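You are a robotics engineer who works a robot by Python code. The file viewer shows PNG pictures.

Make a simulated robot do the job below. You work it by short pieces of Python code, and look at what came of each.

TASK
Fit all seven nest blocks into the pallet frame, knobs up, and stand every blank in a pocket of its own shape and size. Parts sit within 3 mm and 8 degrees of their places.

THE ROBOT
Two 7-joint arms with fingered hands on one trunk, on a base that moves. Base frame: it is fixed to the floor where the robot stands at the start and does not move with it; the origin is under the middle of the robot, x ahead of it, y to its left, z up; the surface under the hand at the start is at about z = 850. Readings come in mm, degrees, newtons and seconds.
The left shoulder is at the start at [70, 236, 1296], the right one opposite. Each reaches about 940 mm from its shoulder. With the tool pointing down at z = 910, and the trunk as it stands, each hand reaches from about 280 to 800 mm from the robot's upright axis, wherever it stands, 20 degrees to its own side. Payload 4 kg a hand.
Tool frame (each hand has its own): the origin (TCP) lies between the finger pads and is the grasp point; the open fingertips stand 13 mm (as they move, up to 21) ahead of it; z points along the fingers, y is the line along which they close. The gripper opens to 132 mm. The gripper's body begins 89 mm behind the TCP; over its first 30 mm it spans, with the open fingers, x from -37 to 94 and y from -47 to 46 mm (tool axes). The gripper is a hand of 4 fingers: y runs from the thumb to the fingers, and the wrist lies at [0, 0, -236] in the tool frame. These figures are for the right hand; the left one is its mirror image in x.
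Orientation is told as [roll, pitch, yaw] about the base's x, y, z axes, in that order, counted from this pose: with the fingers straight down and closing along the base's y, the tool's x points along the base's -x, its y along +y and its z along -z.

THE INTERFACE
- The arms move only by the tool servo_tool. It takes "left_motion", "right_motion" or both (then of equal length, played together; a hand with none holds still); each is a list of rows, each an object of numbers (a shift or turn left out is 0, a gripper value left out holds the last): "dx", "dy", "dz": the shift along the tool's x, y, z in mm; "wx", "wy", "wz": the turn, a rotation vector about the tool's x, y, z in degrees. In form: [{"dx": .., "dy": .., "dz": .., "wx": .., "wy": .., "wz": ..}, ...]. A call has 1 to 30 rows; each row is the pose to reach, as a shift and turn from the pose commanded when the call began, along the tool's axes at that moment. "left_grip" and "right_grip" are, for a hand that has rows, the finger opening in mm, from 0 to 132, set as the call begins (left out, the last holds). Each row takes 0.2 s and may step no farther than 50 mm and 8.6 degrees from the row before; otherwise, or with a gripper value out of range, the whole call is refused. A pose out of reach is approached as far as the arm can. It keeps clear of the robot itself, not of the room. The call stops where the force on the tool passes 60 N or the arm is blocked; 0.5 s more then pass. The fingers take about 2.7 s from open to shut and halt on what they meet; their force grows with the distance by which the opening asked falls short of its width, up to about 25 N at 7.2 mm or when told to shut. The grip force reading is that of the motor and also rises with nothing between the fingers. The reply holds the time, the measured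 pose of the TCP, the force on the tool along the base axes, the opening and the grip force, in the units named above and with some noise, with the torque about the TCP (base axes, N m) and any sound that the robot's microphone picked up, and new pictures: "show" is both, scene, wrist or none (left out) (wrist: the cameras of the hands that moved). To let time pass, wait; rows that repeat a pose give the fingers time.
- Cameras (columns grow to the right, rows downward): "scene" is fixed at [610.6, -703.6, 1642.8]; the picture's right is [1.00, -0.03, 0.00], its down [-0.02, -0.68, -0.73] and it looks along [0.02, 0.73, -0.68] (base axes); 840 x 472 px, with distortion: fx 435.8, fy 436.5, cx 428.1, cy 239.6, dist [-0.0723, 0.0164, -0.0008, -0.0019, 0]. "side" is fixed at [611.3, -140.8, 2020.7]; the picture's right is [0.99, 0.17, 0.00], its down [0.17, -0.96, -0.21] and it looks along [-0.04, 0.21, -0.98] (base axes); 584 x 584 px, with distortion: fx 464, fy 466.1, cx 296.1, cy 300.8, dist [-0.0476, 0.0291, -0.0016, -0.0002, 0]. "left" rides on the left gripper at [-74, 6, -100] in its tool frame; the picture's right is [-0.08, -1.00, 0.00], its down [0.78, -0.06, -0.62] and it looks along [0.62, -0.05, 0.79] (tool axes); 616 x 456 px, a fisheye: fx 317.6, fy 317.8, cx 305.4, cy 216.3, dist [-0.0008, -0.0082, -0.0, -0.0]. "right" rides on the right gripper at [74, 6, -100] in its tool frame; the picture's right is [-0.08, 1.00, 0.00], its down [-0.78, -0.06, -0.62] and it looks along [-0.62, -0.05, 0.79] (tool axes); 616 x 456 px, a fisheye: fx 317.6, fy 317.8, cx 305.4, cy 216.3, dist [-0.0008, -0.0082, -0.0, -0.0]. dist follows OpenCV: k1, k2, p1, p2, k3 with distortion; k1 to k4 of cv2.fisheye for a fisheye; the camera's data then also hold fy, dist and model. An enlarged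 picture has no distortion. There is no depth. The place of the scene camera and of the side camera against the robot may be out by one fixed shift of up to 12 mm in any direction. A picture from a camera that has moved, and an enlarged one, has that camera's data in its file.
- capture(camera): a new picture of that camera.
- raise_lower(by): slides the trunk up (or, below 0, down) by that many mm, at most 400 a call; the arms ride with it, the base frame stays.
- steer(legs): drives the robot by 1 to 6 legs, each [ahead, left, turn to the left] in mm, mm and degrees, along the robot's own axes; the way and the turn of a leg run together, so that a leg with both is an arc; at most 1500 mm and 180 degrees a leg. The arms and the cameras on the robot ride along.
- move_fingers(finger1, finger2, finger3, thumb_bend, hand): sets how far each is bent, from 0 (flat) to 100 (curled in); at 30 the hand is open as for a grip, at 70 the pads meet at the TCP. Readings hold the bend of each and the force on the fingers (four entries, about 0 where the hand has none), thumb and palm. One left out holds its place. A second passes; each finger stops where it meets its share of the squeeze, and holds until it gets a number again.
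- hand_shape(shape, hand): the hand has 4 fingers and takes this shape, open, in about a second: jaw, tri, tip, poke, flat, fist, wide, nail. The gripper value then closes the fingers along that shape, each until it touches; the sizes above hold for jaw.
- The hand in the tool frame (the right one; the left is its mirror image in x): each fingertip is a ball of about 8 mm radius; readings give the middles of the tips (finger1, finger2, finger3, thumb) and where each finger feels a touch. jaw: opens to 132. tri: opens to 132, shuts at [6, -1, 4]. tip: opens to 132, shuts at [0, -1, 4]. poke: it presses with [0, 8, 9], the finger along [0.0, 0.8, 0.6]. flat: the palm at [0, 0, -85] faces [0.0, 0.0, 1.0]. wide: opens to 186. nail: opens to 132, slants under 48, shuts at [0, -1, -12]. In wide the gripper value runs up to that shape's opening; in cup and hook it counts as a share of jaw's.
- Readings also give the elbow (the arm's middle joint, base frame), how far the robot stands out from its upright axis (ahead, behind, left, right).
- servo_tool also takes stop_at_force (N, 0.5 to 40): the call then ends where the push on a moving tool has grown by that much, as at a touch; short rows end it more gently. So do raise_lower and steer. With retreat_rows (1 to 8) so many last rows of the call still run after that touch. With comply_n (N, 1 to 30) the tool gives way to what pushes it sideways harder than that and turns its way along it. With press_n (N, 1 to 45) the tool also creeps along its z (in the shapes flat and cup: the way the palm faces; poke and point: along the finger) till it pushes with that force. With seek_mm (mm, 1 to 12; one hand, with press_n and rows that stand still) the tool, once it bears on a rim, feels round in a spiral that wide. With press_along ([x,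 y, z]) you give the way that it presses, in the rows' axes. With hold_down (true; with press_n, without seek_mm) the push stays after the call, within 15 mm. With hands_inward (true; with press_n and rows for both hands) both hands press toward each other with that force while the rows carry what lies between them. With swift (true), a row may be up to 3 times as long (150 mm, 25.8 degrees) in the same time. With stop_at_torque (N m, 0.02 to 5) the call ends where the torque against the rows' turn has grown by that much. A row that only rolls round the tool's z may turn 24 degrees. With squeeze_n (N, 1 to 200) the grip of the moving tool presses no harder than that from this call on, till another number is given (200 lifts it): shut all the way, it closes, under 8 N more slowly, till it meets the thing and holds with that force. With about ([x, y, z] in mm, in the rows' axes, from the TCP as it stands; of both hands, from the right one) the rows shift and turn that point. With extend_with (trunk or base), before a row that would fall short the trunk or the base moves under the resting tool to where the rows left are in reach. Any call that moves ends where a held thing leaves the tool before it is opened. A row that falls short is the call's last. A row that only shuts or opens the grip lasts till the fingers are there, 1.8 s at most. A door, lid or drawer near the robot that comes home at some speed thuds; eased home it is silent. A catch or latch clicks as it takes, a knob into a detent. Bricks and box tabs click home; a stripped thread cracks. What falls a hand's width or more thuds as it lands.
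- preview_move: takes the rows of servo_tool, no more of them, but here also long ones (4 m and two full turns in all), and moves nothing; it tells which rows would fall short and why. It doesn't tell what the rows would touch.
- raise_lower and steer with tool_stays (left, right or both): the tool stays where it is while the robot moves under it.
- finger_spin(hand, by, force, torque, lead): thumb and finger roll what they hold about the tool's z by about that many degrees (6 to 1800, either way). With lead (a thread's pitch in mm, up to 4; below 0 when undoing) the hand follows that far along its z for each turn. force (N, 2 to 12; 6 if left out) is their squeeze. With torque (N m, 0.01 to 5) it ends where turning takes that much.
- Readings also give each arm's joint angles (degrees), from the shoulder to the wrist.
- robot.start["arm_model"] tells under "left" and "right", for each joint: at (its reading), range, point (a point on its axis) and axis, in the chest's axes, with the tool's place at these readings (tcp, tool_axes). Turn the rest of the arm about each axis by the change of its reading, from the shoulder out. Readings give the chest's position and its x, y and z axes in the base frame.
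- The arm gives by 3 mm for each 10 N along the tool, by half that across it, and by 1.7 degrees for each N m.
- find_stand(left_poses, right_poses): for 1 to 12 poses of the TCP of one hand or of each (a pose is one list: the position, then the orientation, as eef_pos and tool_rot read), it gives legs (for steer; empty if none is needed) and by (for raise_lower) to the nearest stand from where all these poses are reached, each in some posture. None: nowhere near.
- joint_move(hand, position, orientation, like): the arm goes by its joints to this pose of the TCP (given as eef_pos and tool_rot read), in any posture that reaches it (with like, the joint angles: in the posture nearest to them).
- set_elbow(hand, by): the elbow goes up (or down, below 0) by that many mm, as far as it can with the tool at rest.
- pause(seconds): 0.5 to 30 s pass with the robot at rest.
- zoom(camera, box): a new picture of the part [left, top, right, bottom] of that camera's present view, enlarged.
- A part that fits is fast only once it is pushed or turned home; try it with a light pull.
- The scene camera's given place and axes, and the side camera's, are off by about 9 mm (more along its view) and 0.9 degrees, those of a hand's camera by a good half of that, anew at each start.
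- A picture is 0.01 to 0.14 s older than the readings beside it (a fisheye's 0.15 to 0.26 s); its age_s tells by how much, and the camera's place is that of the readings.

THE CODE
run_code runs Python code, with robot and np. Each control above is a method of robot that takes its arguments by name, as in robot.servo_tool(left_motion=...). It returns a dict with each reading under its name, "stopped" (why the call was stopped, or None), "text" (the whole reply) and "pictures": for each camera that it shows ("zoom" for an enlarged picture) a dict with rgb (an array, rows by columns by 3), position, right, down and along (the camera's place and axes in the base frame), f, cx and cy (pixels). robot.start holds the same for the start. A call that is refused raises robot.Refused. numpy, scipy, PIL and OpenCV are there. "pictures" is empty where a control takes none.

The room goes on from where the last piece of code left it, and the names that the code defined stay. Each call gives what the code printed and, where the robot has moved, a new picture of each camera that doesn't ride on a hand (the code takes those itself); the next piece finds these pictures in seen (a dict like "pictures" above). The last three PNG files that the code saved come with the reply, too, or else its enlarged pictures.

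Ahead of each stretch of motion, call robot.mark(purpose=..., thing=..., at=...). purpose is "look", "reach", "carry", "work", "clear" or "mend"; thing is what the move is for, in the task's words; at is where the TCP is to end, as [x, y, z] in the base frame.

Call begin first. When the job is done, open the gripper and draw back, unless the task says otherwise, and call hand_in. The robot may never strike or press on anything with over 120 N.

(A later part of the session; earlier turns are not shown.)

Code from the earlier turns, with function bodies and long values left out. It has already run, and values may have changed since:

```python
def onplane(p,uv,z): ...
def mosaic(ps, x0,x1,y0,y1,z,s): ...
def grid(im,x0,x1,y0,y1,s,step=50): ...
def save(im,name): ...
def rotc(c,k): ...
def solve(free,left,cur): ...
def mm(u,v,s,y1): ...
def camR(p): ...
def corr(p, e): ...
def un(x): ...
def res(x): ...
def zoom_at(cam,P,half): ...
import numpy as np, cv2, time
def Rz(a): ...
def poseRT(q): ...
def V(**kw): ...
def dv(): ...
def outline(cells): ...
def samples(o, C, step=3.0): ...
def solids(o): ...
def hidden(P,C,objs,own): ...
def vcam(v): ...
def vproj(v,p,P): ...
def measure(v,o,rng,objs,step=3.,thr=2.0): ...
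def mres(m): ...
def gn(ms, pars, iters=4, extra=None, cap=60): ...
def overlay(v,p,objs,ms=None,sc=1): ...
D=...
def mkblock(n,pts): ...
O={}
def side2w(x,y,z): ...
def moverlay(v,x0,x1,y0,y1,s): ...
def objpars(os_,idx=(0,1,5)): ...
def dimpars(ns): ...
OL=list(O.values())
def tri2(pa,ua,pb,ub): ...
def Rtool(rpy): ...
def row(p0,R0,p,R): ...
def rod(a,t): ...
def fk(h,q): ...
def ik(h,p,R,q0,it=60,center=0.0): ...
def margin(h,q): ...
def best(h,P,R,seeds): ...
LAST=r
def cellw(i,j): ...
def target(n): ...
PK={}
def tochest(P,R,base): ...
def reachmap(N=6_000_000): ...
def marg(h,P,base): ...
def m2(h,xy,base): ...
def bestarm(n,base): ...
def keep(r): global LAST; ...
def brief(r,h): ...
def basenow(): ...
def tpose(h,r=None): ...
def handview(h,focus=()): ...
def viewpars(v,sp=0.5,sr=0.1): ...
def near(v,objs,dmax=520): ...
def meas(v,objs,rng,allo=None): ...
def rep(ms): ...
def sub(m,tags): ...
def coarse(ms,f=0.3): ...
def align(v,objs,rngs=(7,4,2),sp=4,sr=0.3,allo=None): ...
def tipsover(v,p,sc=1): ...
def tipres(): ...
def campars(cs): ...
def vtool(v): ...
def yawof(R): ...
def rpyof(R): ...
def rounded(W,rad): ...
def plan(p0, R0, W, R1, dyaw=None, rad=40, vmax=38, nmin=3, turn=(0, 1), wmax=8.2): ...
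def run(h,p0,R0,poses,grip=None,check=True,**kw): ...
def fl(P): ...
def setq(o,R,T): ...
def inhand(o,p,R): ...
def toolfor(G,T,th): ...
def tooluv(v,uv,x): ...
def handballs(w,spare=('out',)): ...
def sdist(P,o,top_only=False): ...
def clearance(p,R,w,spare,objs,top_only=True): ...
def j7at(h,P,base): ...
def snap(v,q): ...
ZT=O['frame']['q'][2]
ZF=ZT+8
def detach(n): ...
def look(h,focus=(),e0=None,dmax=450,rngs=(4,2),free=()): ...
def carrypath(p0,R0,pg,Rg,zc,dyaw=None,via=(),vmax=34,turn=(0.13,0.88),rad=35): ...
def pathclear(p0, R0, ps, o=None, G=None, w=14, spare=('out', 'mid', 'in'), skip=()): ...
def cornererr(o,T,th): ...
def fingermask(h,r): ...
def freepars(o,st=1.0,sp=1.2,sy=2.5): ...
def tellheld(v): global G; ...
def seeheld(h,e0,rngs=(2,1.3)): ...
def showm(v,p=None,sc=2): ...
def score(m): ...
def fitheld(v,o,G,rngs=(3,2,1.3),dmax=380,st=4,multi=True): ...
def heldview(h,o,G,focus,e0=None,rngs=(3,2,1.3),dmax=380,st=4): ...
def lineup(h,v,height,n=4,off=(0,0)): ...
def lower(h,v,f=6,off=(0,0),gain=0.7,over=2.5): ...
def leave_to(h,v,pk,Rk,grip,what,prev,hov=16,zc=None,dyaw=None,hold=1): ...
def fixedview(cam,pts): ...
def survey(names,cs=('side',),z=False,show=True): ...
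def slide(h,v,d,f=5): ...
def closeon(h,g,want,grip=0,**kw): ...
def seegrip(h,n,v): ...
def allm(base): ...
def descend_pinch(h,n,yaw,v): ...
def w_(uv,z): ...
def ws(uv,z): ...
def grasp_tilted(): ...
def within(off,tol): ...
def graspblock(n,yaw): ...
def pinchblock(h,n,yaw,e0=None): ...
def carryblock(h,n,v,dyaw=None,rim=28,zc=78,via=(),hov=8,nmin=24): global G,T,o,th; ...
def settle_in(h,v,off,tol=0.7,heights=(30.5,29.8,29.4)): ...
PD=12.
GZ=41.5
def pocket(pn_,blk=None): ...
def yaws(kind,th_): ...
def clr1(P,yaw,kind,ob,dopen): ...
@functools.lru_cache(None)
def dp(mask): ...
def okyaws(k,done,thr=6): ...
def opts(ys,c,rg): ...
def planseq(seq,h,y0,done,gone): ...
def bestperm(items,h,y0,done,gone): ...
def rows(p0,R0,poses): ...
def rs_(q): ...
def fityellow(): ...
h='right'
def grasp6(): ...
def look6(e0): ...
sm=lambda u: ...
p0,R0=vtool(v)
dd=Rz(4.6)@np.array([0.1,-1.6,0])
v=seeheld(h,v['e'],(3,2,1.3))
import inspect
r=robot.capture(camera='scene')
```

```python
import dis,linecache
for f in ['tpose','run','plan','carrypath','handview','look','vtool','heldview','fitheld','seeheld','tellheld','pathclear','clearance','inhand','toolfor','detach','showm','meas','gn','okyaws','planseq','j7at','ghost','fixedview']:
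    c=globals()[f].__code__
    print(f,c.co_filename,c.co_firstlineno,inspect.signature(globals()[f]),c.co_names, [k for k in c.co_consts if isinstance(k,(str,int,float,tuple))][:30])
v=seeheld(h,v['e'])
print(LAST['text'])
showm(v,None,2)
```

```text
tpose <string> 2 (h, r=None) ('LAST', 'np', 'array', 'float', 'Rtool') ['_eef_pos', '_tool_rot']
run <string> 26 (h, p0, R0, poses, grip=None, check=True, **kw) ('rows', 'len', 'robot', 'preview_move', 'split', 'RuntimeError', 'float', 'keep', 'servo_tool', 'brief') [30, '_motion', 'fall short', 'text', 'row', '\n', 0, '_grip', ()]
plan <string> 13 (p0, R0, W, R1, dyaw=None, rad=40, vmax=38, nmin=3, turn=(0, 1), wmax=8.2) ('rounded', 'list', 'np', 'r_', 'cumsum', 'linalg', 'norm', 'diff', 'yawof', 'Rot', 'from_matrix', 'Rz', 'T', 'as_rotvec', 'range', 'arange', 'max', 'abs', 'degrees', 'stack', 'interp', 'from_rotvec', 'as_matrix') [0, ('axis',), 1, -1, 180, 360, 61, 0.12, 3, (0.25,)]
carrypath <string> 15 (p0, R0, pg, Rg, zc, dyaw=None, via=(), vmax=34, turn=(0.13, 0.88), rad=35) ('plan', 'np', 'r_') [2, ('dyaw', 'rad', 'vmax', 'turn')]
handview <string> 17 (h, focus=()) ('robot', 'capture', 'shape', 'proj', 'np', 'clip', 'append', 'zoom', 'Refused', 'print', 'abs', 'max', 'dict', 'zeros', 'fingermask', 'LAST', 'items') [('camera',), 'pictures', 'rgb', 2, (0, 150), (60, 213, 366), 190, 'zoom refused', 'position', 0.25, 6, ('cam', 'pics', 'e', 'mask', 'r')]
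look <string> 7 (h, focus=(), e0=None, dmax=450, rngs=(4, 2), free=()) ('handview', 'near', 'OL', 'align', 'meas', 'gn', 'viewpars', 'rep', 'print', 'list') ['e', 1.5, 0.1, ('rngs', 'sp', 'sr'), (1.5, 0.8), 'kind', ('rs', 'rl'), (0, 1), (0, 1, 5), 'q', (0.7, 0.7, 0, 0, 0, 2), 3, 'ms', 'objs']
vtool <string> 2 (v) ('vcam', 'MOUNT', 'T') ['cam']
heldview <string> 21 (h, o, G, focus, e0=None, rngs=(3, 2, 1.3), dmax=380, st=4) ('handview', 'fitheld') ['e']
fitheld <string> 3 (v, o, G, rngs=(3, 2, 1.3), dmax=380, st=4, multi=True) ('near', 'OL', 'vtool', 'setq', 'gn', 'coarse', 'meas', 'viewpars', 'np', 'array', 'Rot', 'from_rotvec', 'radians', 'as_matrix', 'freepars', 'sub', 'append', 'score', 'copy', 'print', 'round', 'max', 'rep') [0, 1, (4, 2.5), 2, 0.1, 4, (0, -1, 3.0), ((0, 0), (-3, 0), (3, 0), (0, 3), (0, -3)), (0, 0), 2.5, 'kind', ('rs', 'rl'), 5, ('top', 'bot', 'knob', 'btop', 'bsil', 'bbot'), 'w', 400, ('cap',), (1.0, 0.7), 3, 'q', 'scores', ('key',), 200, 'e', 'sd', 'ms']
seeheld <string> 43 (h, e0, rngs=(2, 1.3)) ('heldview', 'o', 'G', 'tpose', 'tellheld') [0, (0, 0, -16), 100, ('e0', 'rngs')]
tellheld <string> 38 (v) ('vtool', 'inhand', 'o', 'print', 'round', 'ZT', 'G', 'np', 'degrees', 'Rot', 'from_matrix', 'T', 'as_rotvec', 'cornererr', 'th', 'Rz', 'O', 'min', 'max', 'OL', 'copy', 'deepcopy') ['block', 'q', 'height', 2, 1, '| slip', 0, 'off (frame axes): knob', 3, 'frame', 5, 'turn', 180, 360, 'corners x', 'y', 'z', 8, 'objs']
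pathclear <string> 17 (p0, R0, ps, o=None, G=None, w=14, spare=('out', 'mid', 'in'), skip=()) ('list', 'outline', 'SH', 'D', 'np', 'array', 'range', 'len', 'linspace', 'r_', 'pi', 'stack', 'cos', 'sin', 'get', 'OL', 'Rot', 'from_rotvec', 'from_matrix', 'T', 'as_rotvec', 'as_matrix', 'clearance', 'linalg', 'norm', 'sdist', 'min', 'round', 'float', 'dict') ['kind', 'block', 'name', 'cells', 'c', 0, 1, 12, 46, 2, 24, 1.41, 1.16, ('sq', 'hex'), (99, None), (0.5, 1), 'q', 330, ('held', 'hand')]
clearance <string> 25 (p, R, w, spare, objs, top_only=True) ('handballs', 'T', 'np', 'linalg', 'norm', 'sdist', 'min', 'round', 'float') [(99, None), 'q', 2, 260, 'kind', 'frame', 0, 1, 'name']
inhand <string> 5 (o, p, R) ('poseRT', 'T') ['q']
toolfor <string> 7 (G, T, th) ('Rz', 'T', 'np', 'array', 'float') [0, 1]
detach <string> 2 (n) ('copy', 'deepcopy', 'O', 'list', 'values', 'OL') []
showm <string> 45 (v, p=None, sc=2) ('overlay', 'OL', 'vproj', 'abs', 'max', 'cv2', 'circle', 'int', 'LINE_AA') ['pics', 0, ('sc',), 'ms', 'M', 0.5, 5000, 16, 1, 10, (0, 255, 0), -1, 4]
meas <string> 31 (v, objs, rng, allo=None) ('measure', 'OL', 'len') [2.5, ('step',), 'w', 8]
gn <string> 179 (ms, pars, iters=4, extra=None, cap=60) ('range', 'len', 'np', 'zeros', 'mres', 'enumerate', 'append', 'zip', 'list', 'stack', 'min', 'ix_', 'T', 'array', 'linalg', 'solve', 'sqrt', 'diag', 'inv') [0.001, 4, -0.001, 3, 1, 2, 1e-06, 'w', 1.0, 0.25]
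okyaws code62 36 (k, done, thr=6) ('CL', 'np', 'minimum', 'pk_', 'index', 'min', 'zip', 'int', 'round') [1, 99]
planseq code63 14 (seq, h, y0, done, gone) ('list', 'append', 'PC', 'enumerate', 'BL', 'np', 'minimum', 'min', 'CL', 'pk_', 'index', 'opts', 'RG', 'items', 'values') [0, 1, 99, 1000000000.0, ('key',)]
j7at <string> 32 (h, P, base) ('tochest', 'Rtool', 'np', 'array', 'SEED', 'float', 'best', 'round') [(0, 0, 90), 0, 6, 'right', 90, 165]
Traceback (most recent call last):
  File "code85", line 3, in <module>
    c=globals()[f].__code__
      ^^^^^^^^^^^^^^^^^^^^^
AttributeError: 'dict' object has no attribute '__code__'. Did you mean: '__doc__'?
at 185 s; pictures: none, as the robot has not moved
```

```python
v=seeheld(h,v['e'])
print(LAST['text'])
im=showm(v,None,2); print(type(im))
save(im,'a.png')
save(v['pics'][0]['rgb'],'b.png'); print(len(v['pics']))
```

```text
scores [737, 736, 730, 419, 732]
[('white', 58, 0.06), ('blue', 134, 0.15), ('green', 97, 0.13), ('gray', 89, 0.06), ('hex3', 18, 0.23), ('yellow', 229, 0.05)]
e [-1.5   3.16 -0.44  0.13  0.06  0.02] sd [0.24 0.17 0.12 0.04 0.07 0.03 0.13 0.14 0.17 0.18 0.27 0.08]
block [505.29  57.79 862.36   1.33   1.28 184.6 ] height 11.0 | slip [-0. -0.  0.] [-0. -0. -0.]
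off (frame axes): knob [-0.84  0.24] turn -0.01 corners x -0.86 -0.81 y 0.22 0.26 z 9.8 13.2
t: 184.7
left_eef_pos: [872.7, 601.4, 952.3]
left_tool_rot: [0.1, 0.3, 25.5]
left_ft_force: [0.1, -1.0, -0.1]
left_moment: [-0.02, 0.03, 0.04]
left_grip_width: 43.1
left_grip_force: 0.0
left_shape: tip
left_bend: [1.0, 57.0, 1.0, 57.0]
left_finger forces: [0.0, 0.0, 0.1, 0.1, 0.1, 0.0]
left_fingertips: [[-23.0, 103.9, -12.6], [-0.3, 28.9, 5.1], [22.6, 102.6, -12.5], [-0.5, -31.1, 2.9]]
left_joint angles: [99.9, 57.9, -129.5, 57.0, -65.9, 20.9, -143.5]
left_elbow: [599.1, 551.1, 1361.9]
right_eef_pos: [504.5, 53.8, 898.9]
right_tool_rot: [0.9, 2.2, -130.4]
right_ft_force: [0.0, 1.2, -2.9]
right_moment: [-0.02, -0.03, -0.03]
right_grip_width: 13.1
right_grip_force: 25.3
right_shape: tip
right_bend: [27.0, 69.0, 27.0, 65.0]
right_finger forces: [0.1, 21.7, 0.0, 0.0, 21.8, 0.0]
right_fingertips: [[22.6, 78.3, 4.0], [-0.3, 10.3, 3.8], [-23.3, 77.0, 4.4], [-0.3, -13.6, 2.2]]
right_touch: [-, [0.8, 5.8, 3.2], -, [0.9, -7.7, 1.8]]
right_joint angles: [98.6, -7.5, -125.8, 126.8, -54.6, -16.4, -111.6]
right_elbow: [624.2, -140.5, 1378.5]
right joints allow a turn about the tool's z of: [290.0, -60.0]
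trunk travel left (down, up): [-825.0, 115.0]
robot x, y, heading: [244.1, 84.2, -9.2]
stands out: [622.0, 288.0, 721.0, 297.0]
chest position: [249.4, 88.6, 1344.3]
chest axes: [[0.9873, -0.159, -0.0035], [0.159, 0.9873, -0.0024], [0.0038, 0.0018, 1.0]]
stopped in row 5 (right hand): the force on the tool changed by as much as was asked; the commanded pose now lies on the row's line, as far along as the tool got
<class 'numpy.ndarray'>
8
at 185 s; pictures: a.png, b.png
```

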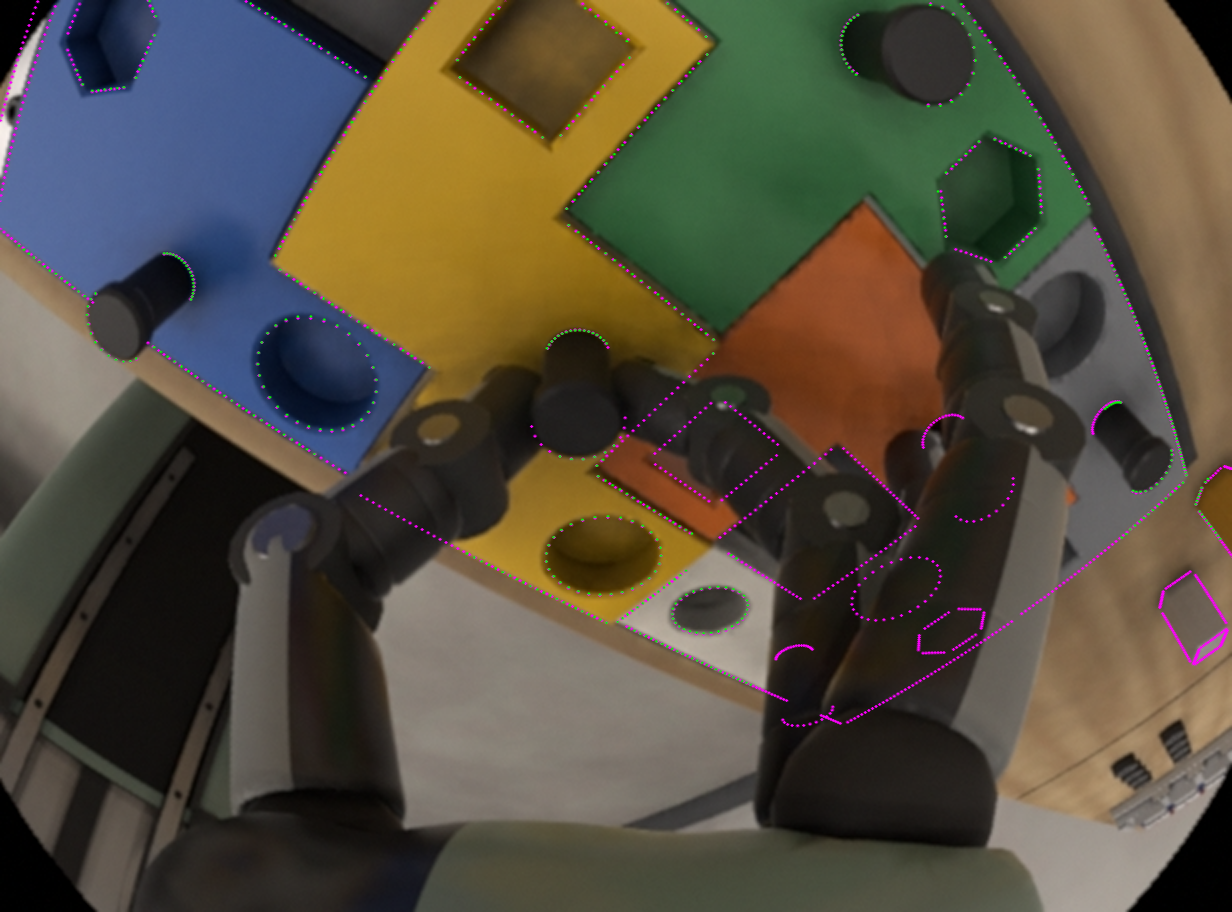

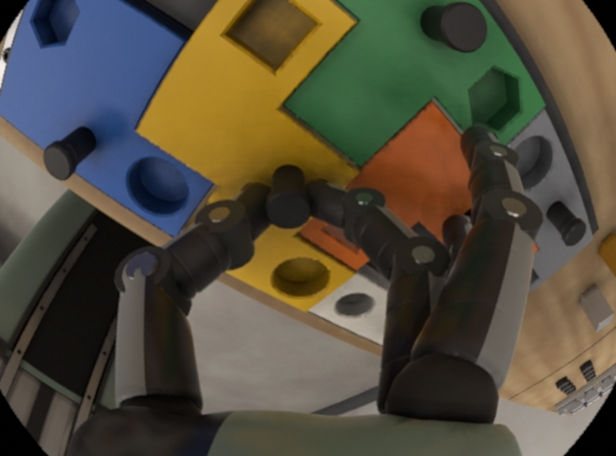

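```python
p0,R0=vtool(v)
robot.mark(purpose='carry',thing='yellow nest block',at=fl(p0+[0,0,-3]))
dd=Rz(O['frame']['q'][5])@np.r_[0.2,0,0]
r=run(h,p0,R0,[(p0+dd+[0,0,-1.5],R0),(p0+dd+[0,0,-3.0],R0),(p0+dd+[0,0,-4.0],R0)],check=False,stop_at_force=9)
v=seeheld(h,v['e'])
save(showm(v,None,2),'a.png')
```

```text
t 185.5 stopped None | pos [504.2, 53.0, 895.5] rot [0.9, 2.2, -130.4] F [-0.5, 1.6, 0.1] M [-0.03, -0.03, 0.03] w 13.4 gf 25.1 
   tips [-0.3, 10.3, 3.8] [0.4, -14.5, 2.2] ff [0.1, 21.6, 0.1, 0.1, 23.0, 0.0] q [98.1, -7.6, -126.2, 126.5, -54.4, -16.7, -112.0]
    ["right joints allow a turn about the tool's z of: [290.0, -60.0]"]
scores [507, 507, 507, 315, 507]
[('white', 59, 0.11), ('blue', 133, 0.16), ('green', 95, 0.12), ('gray', 93, 0.07), ('hex3', 17, 0.27), ('yellow', 157, 0.04)]
e [-0.85  3.8   1.1   0.    0.03 -0.04] sd [0.24 0.17 0.12 0.04 0.07 0.03 0.21 0.16 0.29 0.23 0.33 0.13]
block [505.22  57.77 860.57   1.46   1.33 184.64] height 9.2 | slip [ 0.07 -0.14  0.05] [ 0.1   0.08 -0.02]
off (frame axes): knob [-0.91  0.22] turn 0.04 corners x -0.95 -0.87 y 0.15 0.28 z 7.8 11.6
at 185 s; pictures: scene, side, a.png
```

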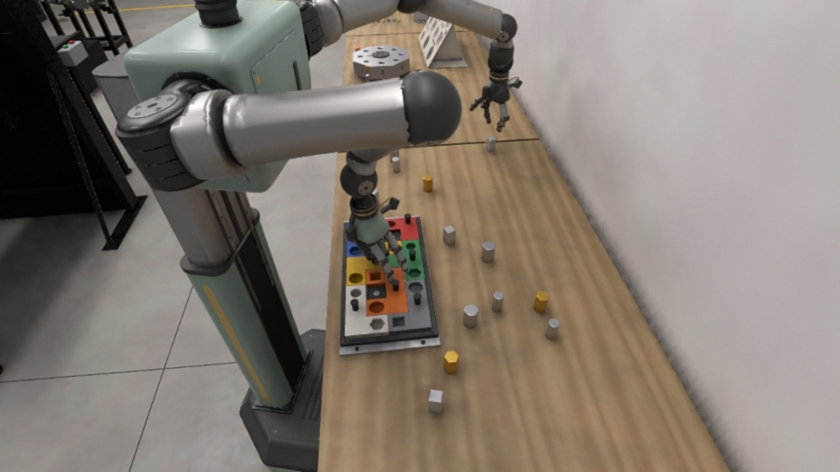

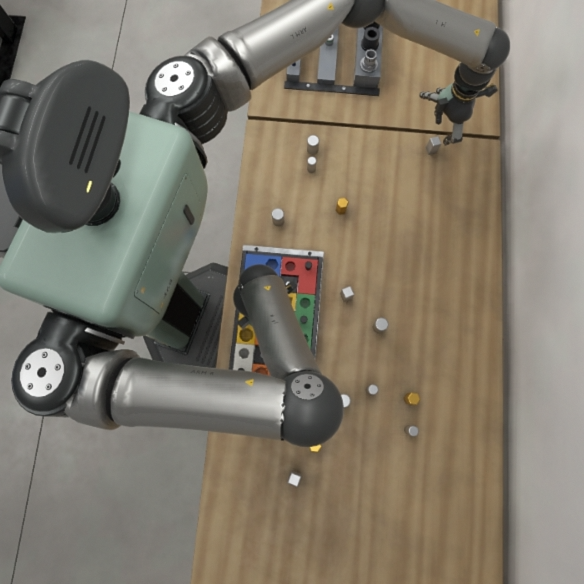

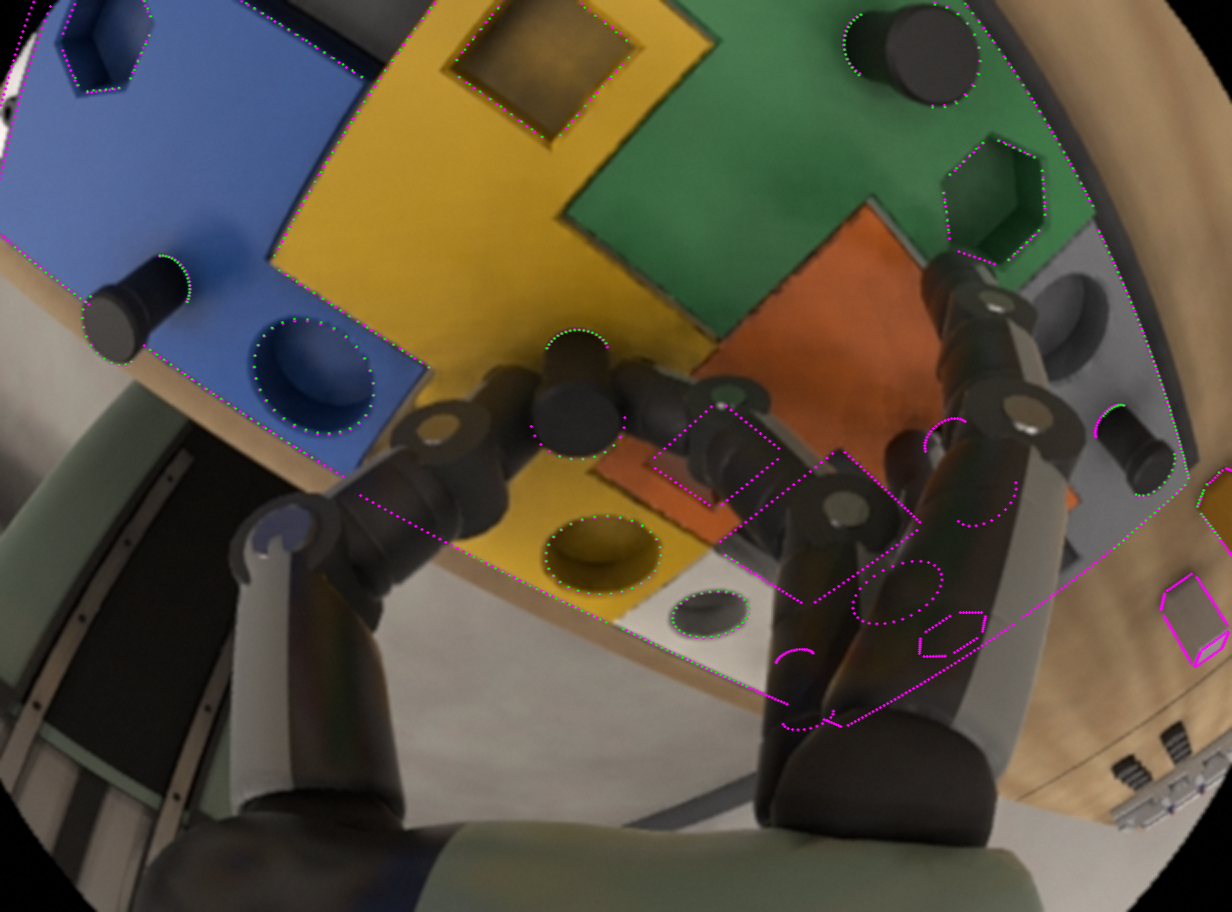

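```python
p0,R0=vtool(v)
print(clearance(p0,R0,36,('in',),[a for a in OL if a['name']!='yellow']), clearance(p0,R0,36,('in',),[O['yellow']]))
robot.mark(purpose='clear',thing='yellow nest block',at=fl(p0))
r=keep(robot.move_fingers(hand='right',finger1=27,finger3=27,finger2=59,thumb_bend=59)); brief(r,h); print(r['right_fingertips'],r['right_shape'],r['right_bend'])
v=seeheld(h,v['e'])
save(showm(v,None,2),'a.png')
```

```text
(1.5, 'orange') (7.8, 'yellow')
t 186.6 stopped None | pos [505.3, 52.3, 894.5] rot [0.9, 2.2, -130.4] F [-0.1, -0.1, 1.0] M [0.06, 0.05, 0.02] w 92.7 gf 0.8 
   tips [0.4, 26.5, 4.6] [0.0, -28.2, 3.4] ff [0.0, 0.0, 0.0, 0.0, 1.5, 0.1] q [98.0, -7.5, -126.3, 126.5, -54.3, -16.8, -112.2]
[[22.6, 78.3, 4.0], [0.4, 26.5, 4.6], [-23.3, 77.0, 4.4], [0.0, -28.2, 3.4]] fingers [27.0, 59.0, 27.0, 59.0]
scores [347, 347, 347, 224, 347]
[('white', 91, 0.06), ('orange', 24, 0.21), ('blue', 120, 0.17), ('green', 92, 0.13), ('gray', 87, 0.05), ('hex3', 16, 0.21), ('yellow', 129, 0.09)]
e [-1.06  4.89  1.22  0.04 -0.01 -0.01] sd [0.23 0.16 0.12 0.04 0.07 0.03 0.24 0.19 0.3  0.33 0.31 0.17]
block [505.24  57.46 859.2    0.16   0.14 184.6 ] height 7.8 | slip [ 0.61  0.17 -0.47] [-1.79 -0.21 -0.05]
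off (frame axes): knob [-0.92 -0.08] turn -0.01 corners x -0.93 -0.91 y -0.09 -0.08 z 7.7 8.1
at 187 s; pictures: scene, side, a.png
```

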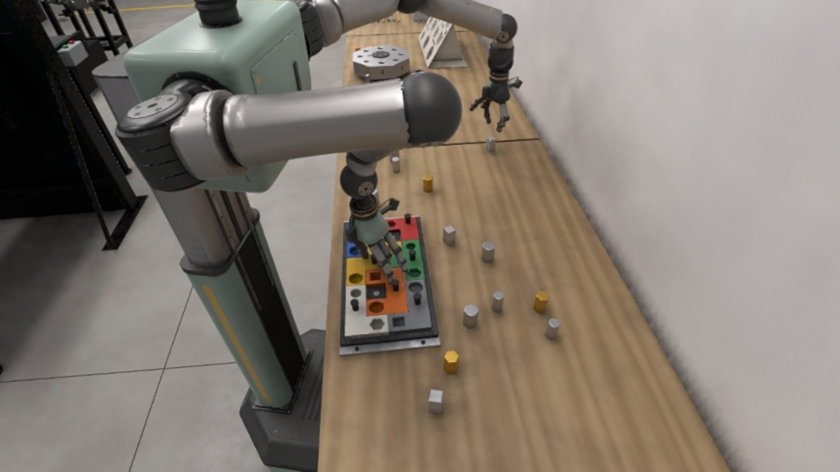

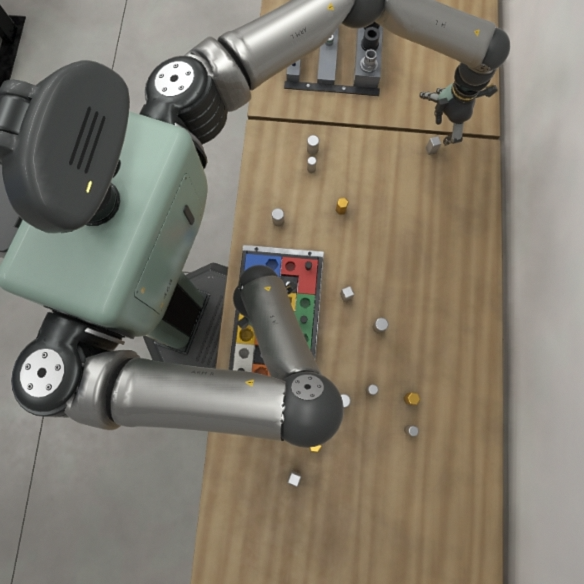

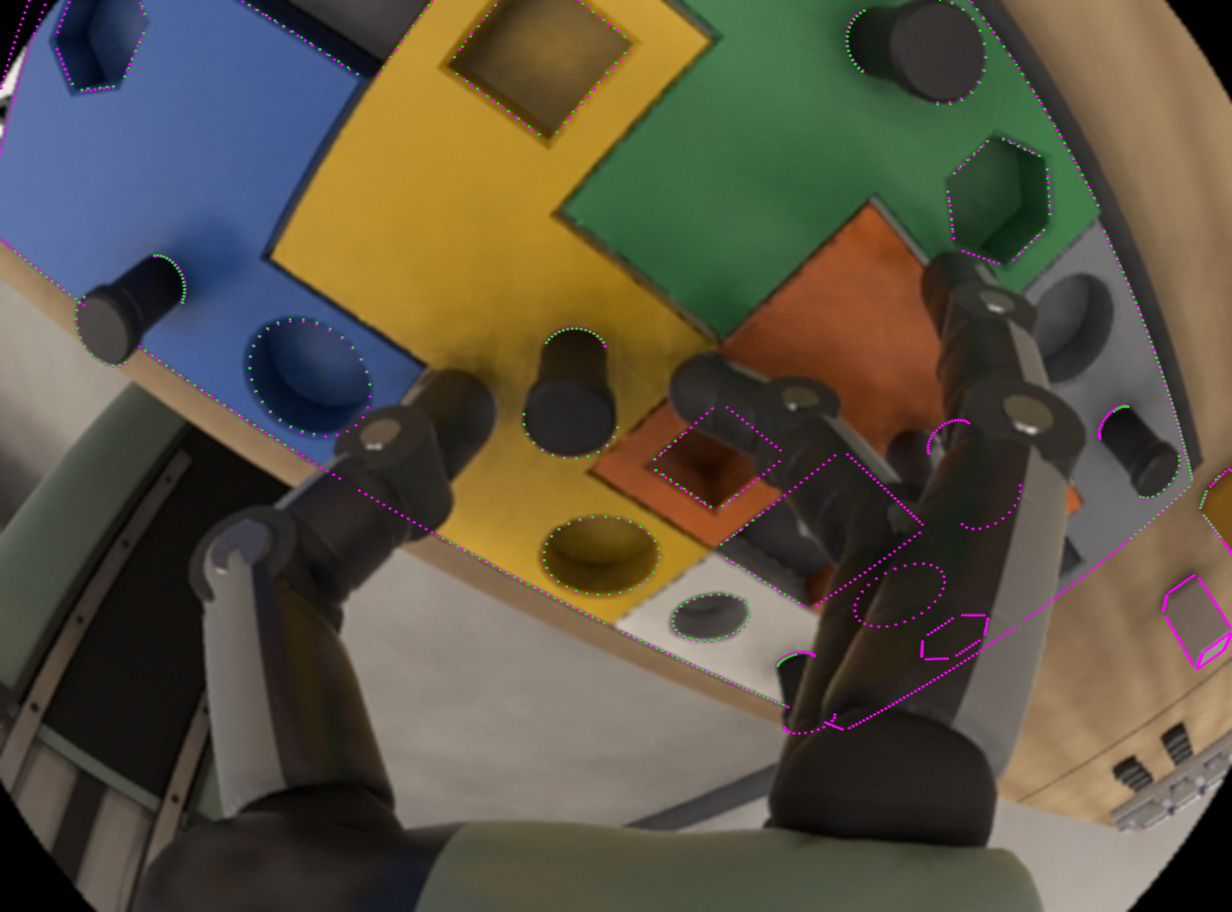

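```python
O['yellow']['q'][2:5]=[ZF,0,0]
print([a['name'] for a in OL]); print(O['rs3'], O['hex2']['q'], D, GZ, PD)
print(PK)
WID={'rs':23.7,'rl':31.5,'sq':24.1,'hex':27.0}
def gpose(h,b,yaw):
    Rk=Rtool([0,0,yaw]); g=np.array([-0.5 if h=='left' else 0.0,-1.3,GZ])
    return np.array(b['q'][:3],float)-Rk@g,Rk
def flatyaw(b,yaw):
    k=b['kind']
    if k in('rs','rl'): return yaw
    per=90 if k=='sq' else 60; a0=b['q'][5]+90   # tool y along a flat's normal
    return a0+per*round((yaw-a0)/per)
for n_,y_ in (('sq3',168.3),('hex2',179.8),('sq1',25.6),('sq2',32.4),('hex1',77.3),('hex3',123.4)): print(n_,y_,round(flatyaw(O[n_],y_),1))
pk,Rk=gpose('right',O['rs3'],190); print(pk)
Gt=inhand(O['rs3'],pk,Rk); print(Gt)
Tp,tp=pocket('green_rs'); print(Tp,tp); print(toolfor(Gt,Tp,O['rs3']['q'][5]+35))
p0,R0=vtool(v); print(p0,rpyof(R0))
ps=carrypath(p0,R0,pk+[0,0,18],Rk,ZT+105,vmax=42,turn=(0.2,0.9))
for p,R in ps: print(p,np.round(rpyof(R),1))
print(pathclear(p0,R0,ps,w=39,spare=('in',)),pathclear(p0,R0,ps[3:],w=39,spare=('in',)))
save(np.zeros((8,8,3),np.uint8),'z.png')
```

```text
['white', 'yellow', 'orange', 'blue', 'green', 'red', 'gray', 'frame', 'rl1', 'rs1', 'rl2', 'hex1', 'sq1', 'sq2', 'rl3', 'rs2', 'rl4', 'hex2', 'rs3', 'hex3', 'sq3']
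{'name': 'rs3', 'kind': 'rs', 'q': array([ 893.89, -151.92,  851.35,    0.  ,    0.  ,    0.  ])} [885.98 -78.13 851.35   0.     0.    29.84] {'c': np.float64(45.945949083361185), 'g': np.float64(0.34611285685551935), 'hb': 20.0, 'fa': np.float64(92.32464728584449), 'fb': np.float64(184.1657702558642), 'hp': np.float64(6.633868507527608), 'hw': np.float64(18.14033786427011), 'pw': np.float64(22.485131873874906), 'hpost': np.float64(17.996556648565527), 'pa': 105.0, 'pb': np.float64(213.6710759336537), 'rs': np.float64(11.856372059040828), 'rl': np.float64(15.774697364636987), 'sq': np.float64(12.046542343693371), 'hex': np.float64(13.47650239497298), 'hbl': np.float64(46.48020739949096), 'Prs': np.float64(12.353783119308837), 'Prl': np.float64(16.378709885240458), 'Psq': np.float64(12.417517624657558), 'Phex': np.float64(13.901732907721751), 'rk': np.float64(8.91591042536064), 'hk': np.float64(44.57417746825353), 'one': 1.0, 'chw': np.float64(0.8224704440606662), 'chb': 0.0, 'chk': np.float64(1.2099060521004834), 'rst': np.float64(7.11857804747342)} 41.5 12.0
{'white_rs': {'block': 'white', 'cell': (0, 1), 'kind': 'rs', 'ij': (0, 2)}, 'white_hex': {'block': 'white', 'cell': (1, -1), 'kind': 'hex', 'ij': (1, 0)}, 'gray_rl': {'block': 'gray', 'cell': (0, 1), 'kind': 'rl', 'ij': (3, 2)}, 'gray_sq': {'block': 'gray', 'cell': (-1, -1), 'kind': 'sq', 'ij': (2, 0)}, 'orange_rl': {'block': 'orange', 'cell': (-1, 1), 'kind': 'rl', 'ij': (1, 1)}, 'orange_sq': {'block': 'orange', 'cell': (1, 1), 'kind': 'sq', 'ij': (1, 3)}, 'yellow_rl': {'block': 'yellow', 'cell': (1, 1), 'kind': 'rl', 'ij': (0, 3)}, 'yellow_sq': {'block': 'yellow', 'cell': (-1, -1), 'kind': 'sq', 'ij': (2, 5)}, 'green_hex': {'block': 'green', 'cell': (-1, 0), 'kind': 'hex', 'ij': (3, 3)}, 'green_rs': {'block': 'green',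 'cell': (1, 0), 'kind': 'rs', 'ij': (3, 5)}, 'blue_rl': {'block': 'blue', 'cell': (-1, 0), 'kind': 'rl', 'ij': (0, 5)}, 'blue_hex': {'block': 'blue', 'cell': (1, -1), 'kind': 'hex', 'ij': (1, 7)}, 'red_rs': {'block': 'red', 'cell': (1, 0), 'kind': 'rs', 'ij': (2, 7)}}
sq3 168.3 168.3
hex2 179.8 179.8
sq1 25.6 25.6
sq2 32.4 32.4
hex1 77.3 77.3
hex3 123.4 123.4
[ 894.12 -153.2   892.85]
(array([[ 0.98,  0.17,  0.  ],
       [ 0.17, -0.98,  0.  ],
       [ 0.  ,  0.  , -1.  ]]), array([-0. , -1.3, 41.5]))
[593.86 111.64 867.35] 94.75131511915626
(array([594.78, 110.72, 908.85]), array([[ 0.71,  0.71,  0.  ],
       [ 0.71, -0.71,  0.  ],
       [ 0.  ,  0.  , -1.  ]]))
[503.97  52.51 895.73] [   0.88    2.14 -130.38]
[503.97  52.51 900.54] [   0.9    2.1 -130.4]
[503.97  52.51 914.95] [   0.9    2.1 -130.4]
[506.6   51.13 938.61] [   0.9    2.1 -130.4]
[530.07  38.76 956.09] [   0.9    2.1 -130.9]
[565.92  19.85 956.35] [   0.8    2.  -133.7]
[602.05   0.8  956.35] [   0.7    1.8 -137.5]
[638.17 -18.24 956.35] [   0.6    1.5 -141.3]
[674.3  -37.29 956.35] [   0.6    1.3 -145.1]
[710.42 -56.34 956.35] [   0.5    1.1 -148.9]
[746.55 -75.39 956.35] [   0.4    0.9 -152.7]
[782.67 -94.44 956.35] [   0.3    0.7 -156.4]
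[ 818.8  -113.48  956.35] [   0.2    0.5 -160.2]
[ 854.66 -132.39  956.35] [   0.1    0.3 -164. ]
[ 883.37 -147.53  950.32] [   0.     0.1 -167.8]
[ 893.5  -152.87  930.03] [   0.     0.  -169.9]
[ 894.12 -153.2   915.66] [   0.    0. -170.]
[ 894.12 -153.2   910.85] [   0.    0. -170.]
{'held': (99, None), 'hand': (1.2, 'orange', 1)} {'held': (99, None), 'hand': (9.0, 'rs3', 14)}
at 187 s; pictures: z.png
```

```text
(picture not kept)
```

```python
best=[]
for a in range(0,360,30):
    dd=3*np.array([np.cos(np.radians(a)),np.sin(np.radians(a)),0])
    best.append((min(clearance(p0+dd+[0,0,z],R0,39,('in',),OL)[0] for z in (3,8,14,20)),a))
print(sorted(best)[::-1][:4])
a=max(best)[1]; dd=3*np.array([np.cos(np.radians(a)),np.sin(np.radians(a)),0])
ps=carrypath(p0+dd,R0,pk+[0,0,18],Rk,ZT+105,vmax=42,turn=(0.2,0.9))
ps[0]=(p0+dd*0.7+[0,0,3.5],R0)
print(pathclear(p0,R0,ps,w=39,spare=('in',)))
robot.mark(purpose='reach',thing='small round blank',at=fl(pk))
r=run('right',p0,R0,ps)
h='right'; n='rs3'
v=look(h,[O[n]['q'][:3]+[0,0,25]],e0=v['e'],free=[O[n]])
print(O[n]['q'],vtool(v)[0],inhand(O[n],*vtool(v))[1])
save(showm(v,None,2),'a.png')
```

```text
[(4.2, 120), (3.9, 150), (3.7, 90), (3.0, 180)]
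{'held': (99, None), 'hand': (2.2, 'orange', 1)}
t 190.9 stopped None | pos [895.3, -151.9, 909.6] rot [0.1, 0.2, -169.6] F [-0.3, 0.7, 0.4] M [0.0, -0.02, 0.0] w 92.7 gf 0.1 
   tips [0.4, 26.5, 4.6] [0.0, -28.2, 3.4] ff [0.0, 0.0, 0.1, 0.1, 0.1, 0.1] q [92.6, 2.9, -135.0, 47.9, -54.8, 30.2, -145.7]
    ["right joints allow a turn about the tool's z of: [360.0, -30.0]"]
Traceback (most recent call last):
  File "code90", line 13, in <module>
    v=look(h,[O[n]['q'][:3]+[0,0,25]],e0=v['e'],free=[O[n]])
ValueError: too many values to unpack (expected 2)
at 191 s; pictures: scene, side
```

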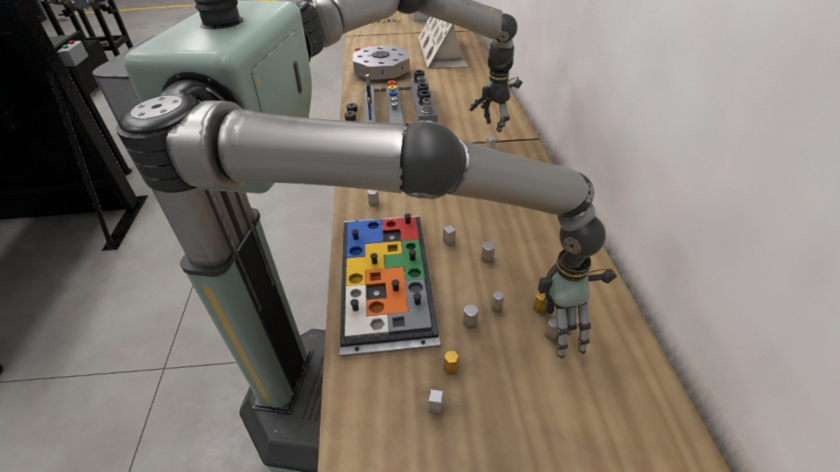

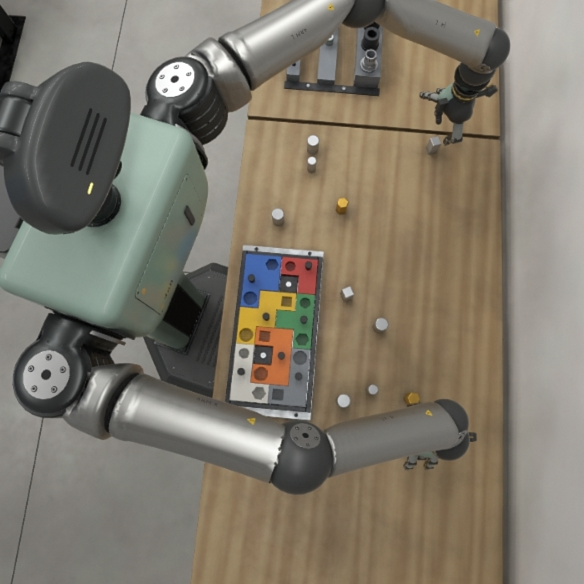

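```python
import copy
BLK=['white','yellow','orange','blue','green','red','gray']
sav={k:O[k]['q'].copy() for k in BLK}
vv=survey(BLK,cs=('side','scene'),z=True)
for k in BLK: print(k,np.round(O[k]['q']-sav[k],2)); O[k]['q'][:]=sav[k]
z=robot.zoom(camera='scene',box=[310,195,470,365]); save(z['pictures']['zoom']['rgb'],'z1.png')
z=robot.zoom(camera='side',box=[190,235,360,425]); save(z['pictures']['zoom']['rgb'],'z2.png')
v=look(h,[(O[n]['q'][:3]+[0,0,25],100)],e0=v['e'],free=[O[n]])
print(O[n]['q'],vtool(v)[0],inhand(O[n],*vtool(v))[1])
save(showm(v,None,2),'a.png')
```

```text
white off [-0.84 -0.03] turn 0.03 z 7.74 [-0.15  0.24] [('side', 168, 0.04), ('scene', 168, 0.05)]
yellow off [-0.92 -0.11] turn -0.03 z 7.56 [0.33 0.14] [('side', 131, 0.06), ('scene', 130, 0.09)]
orange off [-0.78  0.1 ] turn -0.05 z 7.75 [-0.23 -0.01] [('side', 114, 0.07), ('scene', 133, 0.09)]
blue off [-0.91  0.96] turn -0.06 z 7.4 [0.17 0.01] [('side', 168, 0.09), ('scene', 167, 0.07)]
green off [0.23 0.44] turn 0.25 z 7.33 [-0.02 -0.29] [('side', 132, 0.13), ('scene', 128, 0.06)]
red off [0.37 0.48] turn 0.22 z 7.59 [ 0.14 -0.07] [('side', 151, 0.05), ('scene', 125, 0.05)]
gray off [-1.05  1.81] turn 0.36 z 8.01 [ 0.84 -0.16] [('side', 103, 0.16), ('scene', 102, 0.13)]
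white [-0.07 -0.44 -0.26 -0.15  0.24  0.03]
yellow [-0.   -0.02 -0.44  0.33  0.14 -0.02]
orange [ 0.09 -0.25 -0.25 -0.23 -0.01  0.03]
blue [-0.04  0.46 -0.6   0.17  0.01 -0.06]
green [ 0.26 -0.4  -0.67 -0.02 -0.29  0.11]
red [ 0.04  0.18 -0.41  0.14 -0.07 -0.03]
gray [ 0.23  0.51  0.01  0.84 -0.16  0.17]
[('gray', 19, 0.5), ('sq2', 70, 0.28), ('rl3', 72, 0.23), ('rs2', 21, 0.2), ('rl4', 83, 0.27), ('hex2', 87, 0.22), ('rs3', 83, 0.14), ('hex3', 84, 0.37)]
e [-0.82  4.19  0.44  0.    0.05 -0.01]
[ 893.98 -151.86  851.35    0.      0.      0.  ] [ 893.89 -151.27  910.3 ] [-0.18  0.49 58.95]
at 191 s; pictures: z1.png, z2.png, a.png
```

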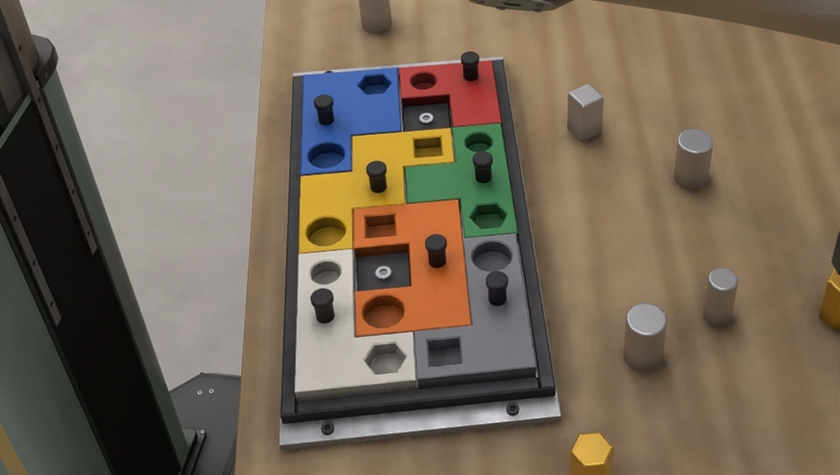

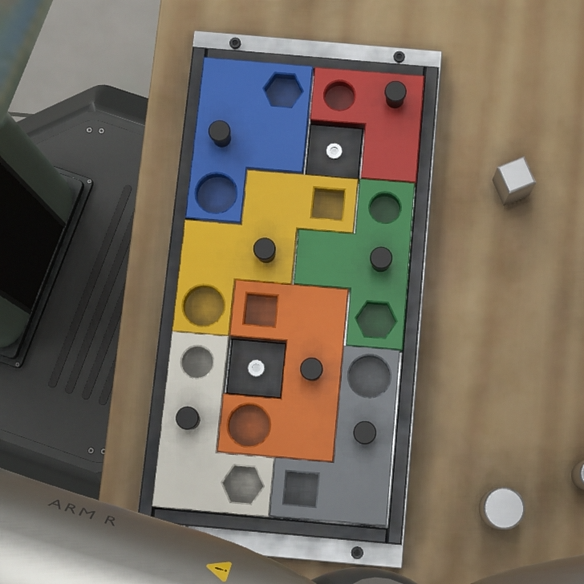

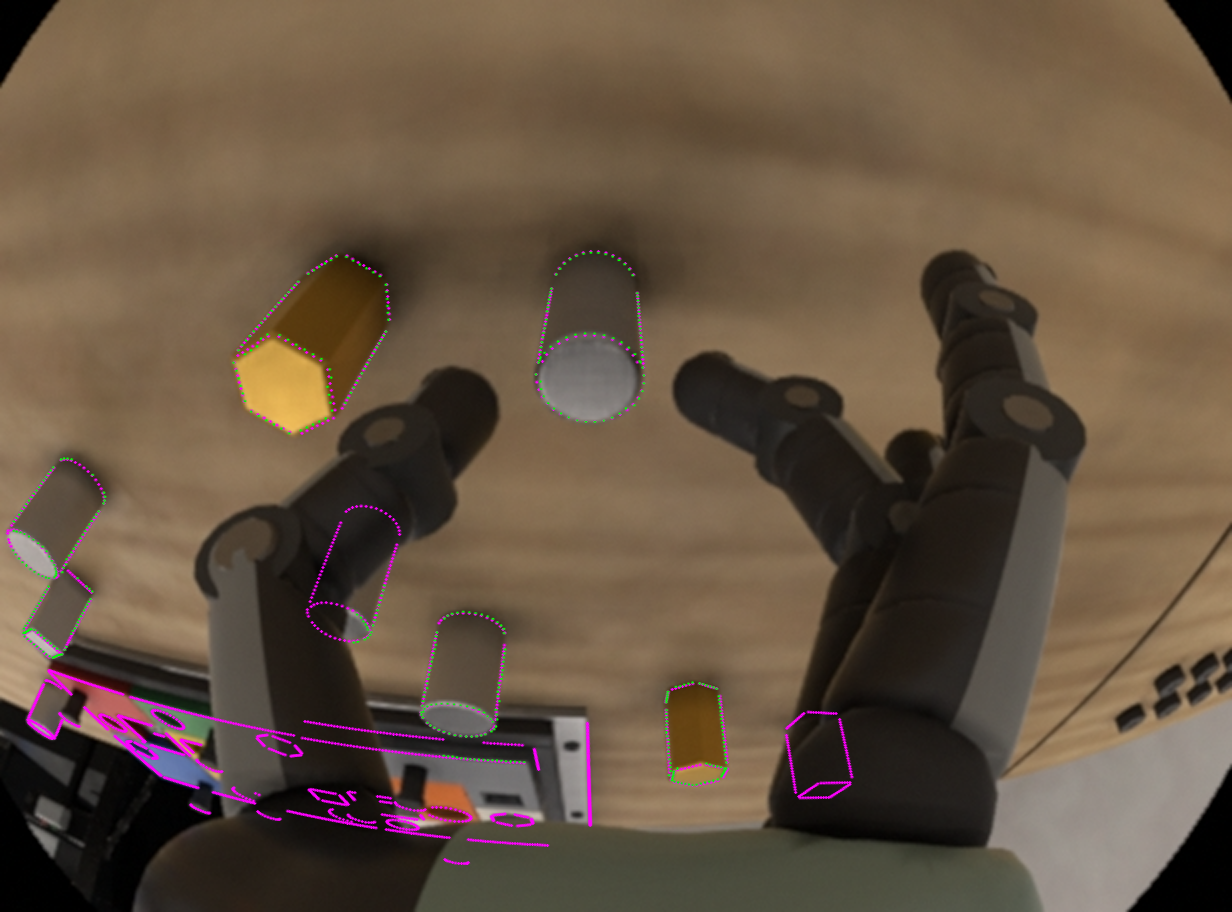

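```python
def seeblank(h,b,e0,rngs=(3,2)):
    v=look(h,[(b['q'][:3]+[0,0,25],100)],e0=e0,free=[b],rngs=rngs)
    g=inhand(b,*vtool(v)); y=yawof(vtool(v)[1])
    print(b['name'],b['q'],'in tool',g[1],'yaw',round(y,1),'flat yaw',round(flatyaw(b,y),1)); return v
def downto(h,v,b,grip=None):
    p0,R0=vtool(v); pk,Rk=gpose(h,b,flatyaw(b,yawof(R0))); d=pk-p0
    ps=[(np.r_[pk[:2],p0[2]+d[2]*f],Rk) for f in (0.25,0.7,1.0)]
    print(pathclear(p0,R0,ps,w=WID[b['kind']]+16,spare=('out','mid','in')))
    robot.mark(purpose='reach',thing=NAMES[b['kind']],at=fl(pk))
    run(h,p0,R0,ps,grip=grip,check=False); return seeblank(h,b,v['e'])
NAMES={'rs':'small round blank','rl':'large round blank','sq':'square blank','hex':'hex blank'}
v=downto(h,v,O[n],grip=42)
print(LAST['right_shape'],LAST['right_fingertips'])
save(showm(v,None,2),'a.png')
```

```text
{'held': (99, None), 'hand': (6.5, 'rs3', 2)}
t 192.0 stopped None | pos [895.2, -153.1, 892.7] rot [0.0, -0.4, -169.5] F [0.3, 0.2, 0.8] M [-0.02, 0.03, 0.0] w 43.1 gf 0.0 
   tips [0.2, 29.0, 5.3] [0.4, -30.4, 2.7] ff [0.1, 0.0, 0.0, 0.0, 0.0, 0.0] q [90.1, 1.1, -136.9, 43.5, -53.9, 32.2, -146.5]
    ["right joints allow a turn about the tool's z of: [350.0, -30.0]"]
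[('gray', 27, 0.63), ('sq2', 65, 0.25), ('rl3', 51, 0.25), ('rs2', 26, 0.13), ('rl4', 77, 0.26), ('hex2', 72, 0.16), ('rs3', 85, 0.16), ('hex3', 69, 0.4)]
e [-0.4   3.08  0.08 -0.01  0.04 -0.02]
rs3 [ 893.96 -151.89  851.35    0.      0.      0.  ] in tool [-0.41 -1.17 42.57] yaw -169.7 flat yaw -169.7
tip [[22.8, 103.7, -12.1], [0.2, 29.0, 5.3], [-22.5, 103.5, -12.4], [0.4, -30.4, 2.7]]
at 192 s; pictures: scene, side, a.png
```

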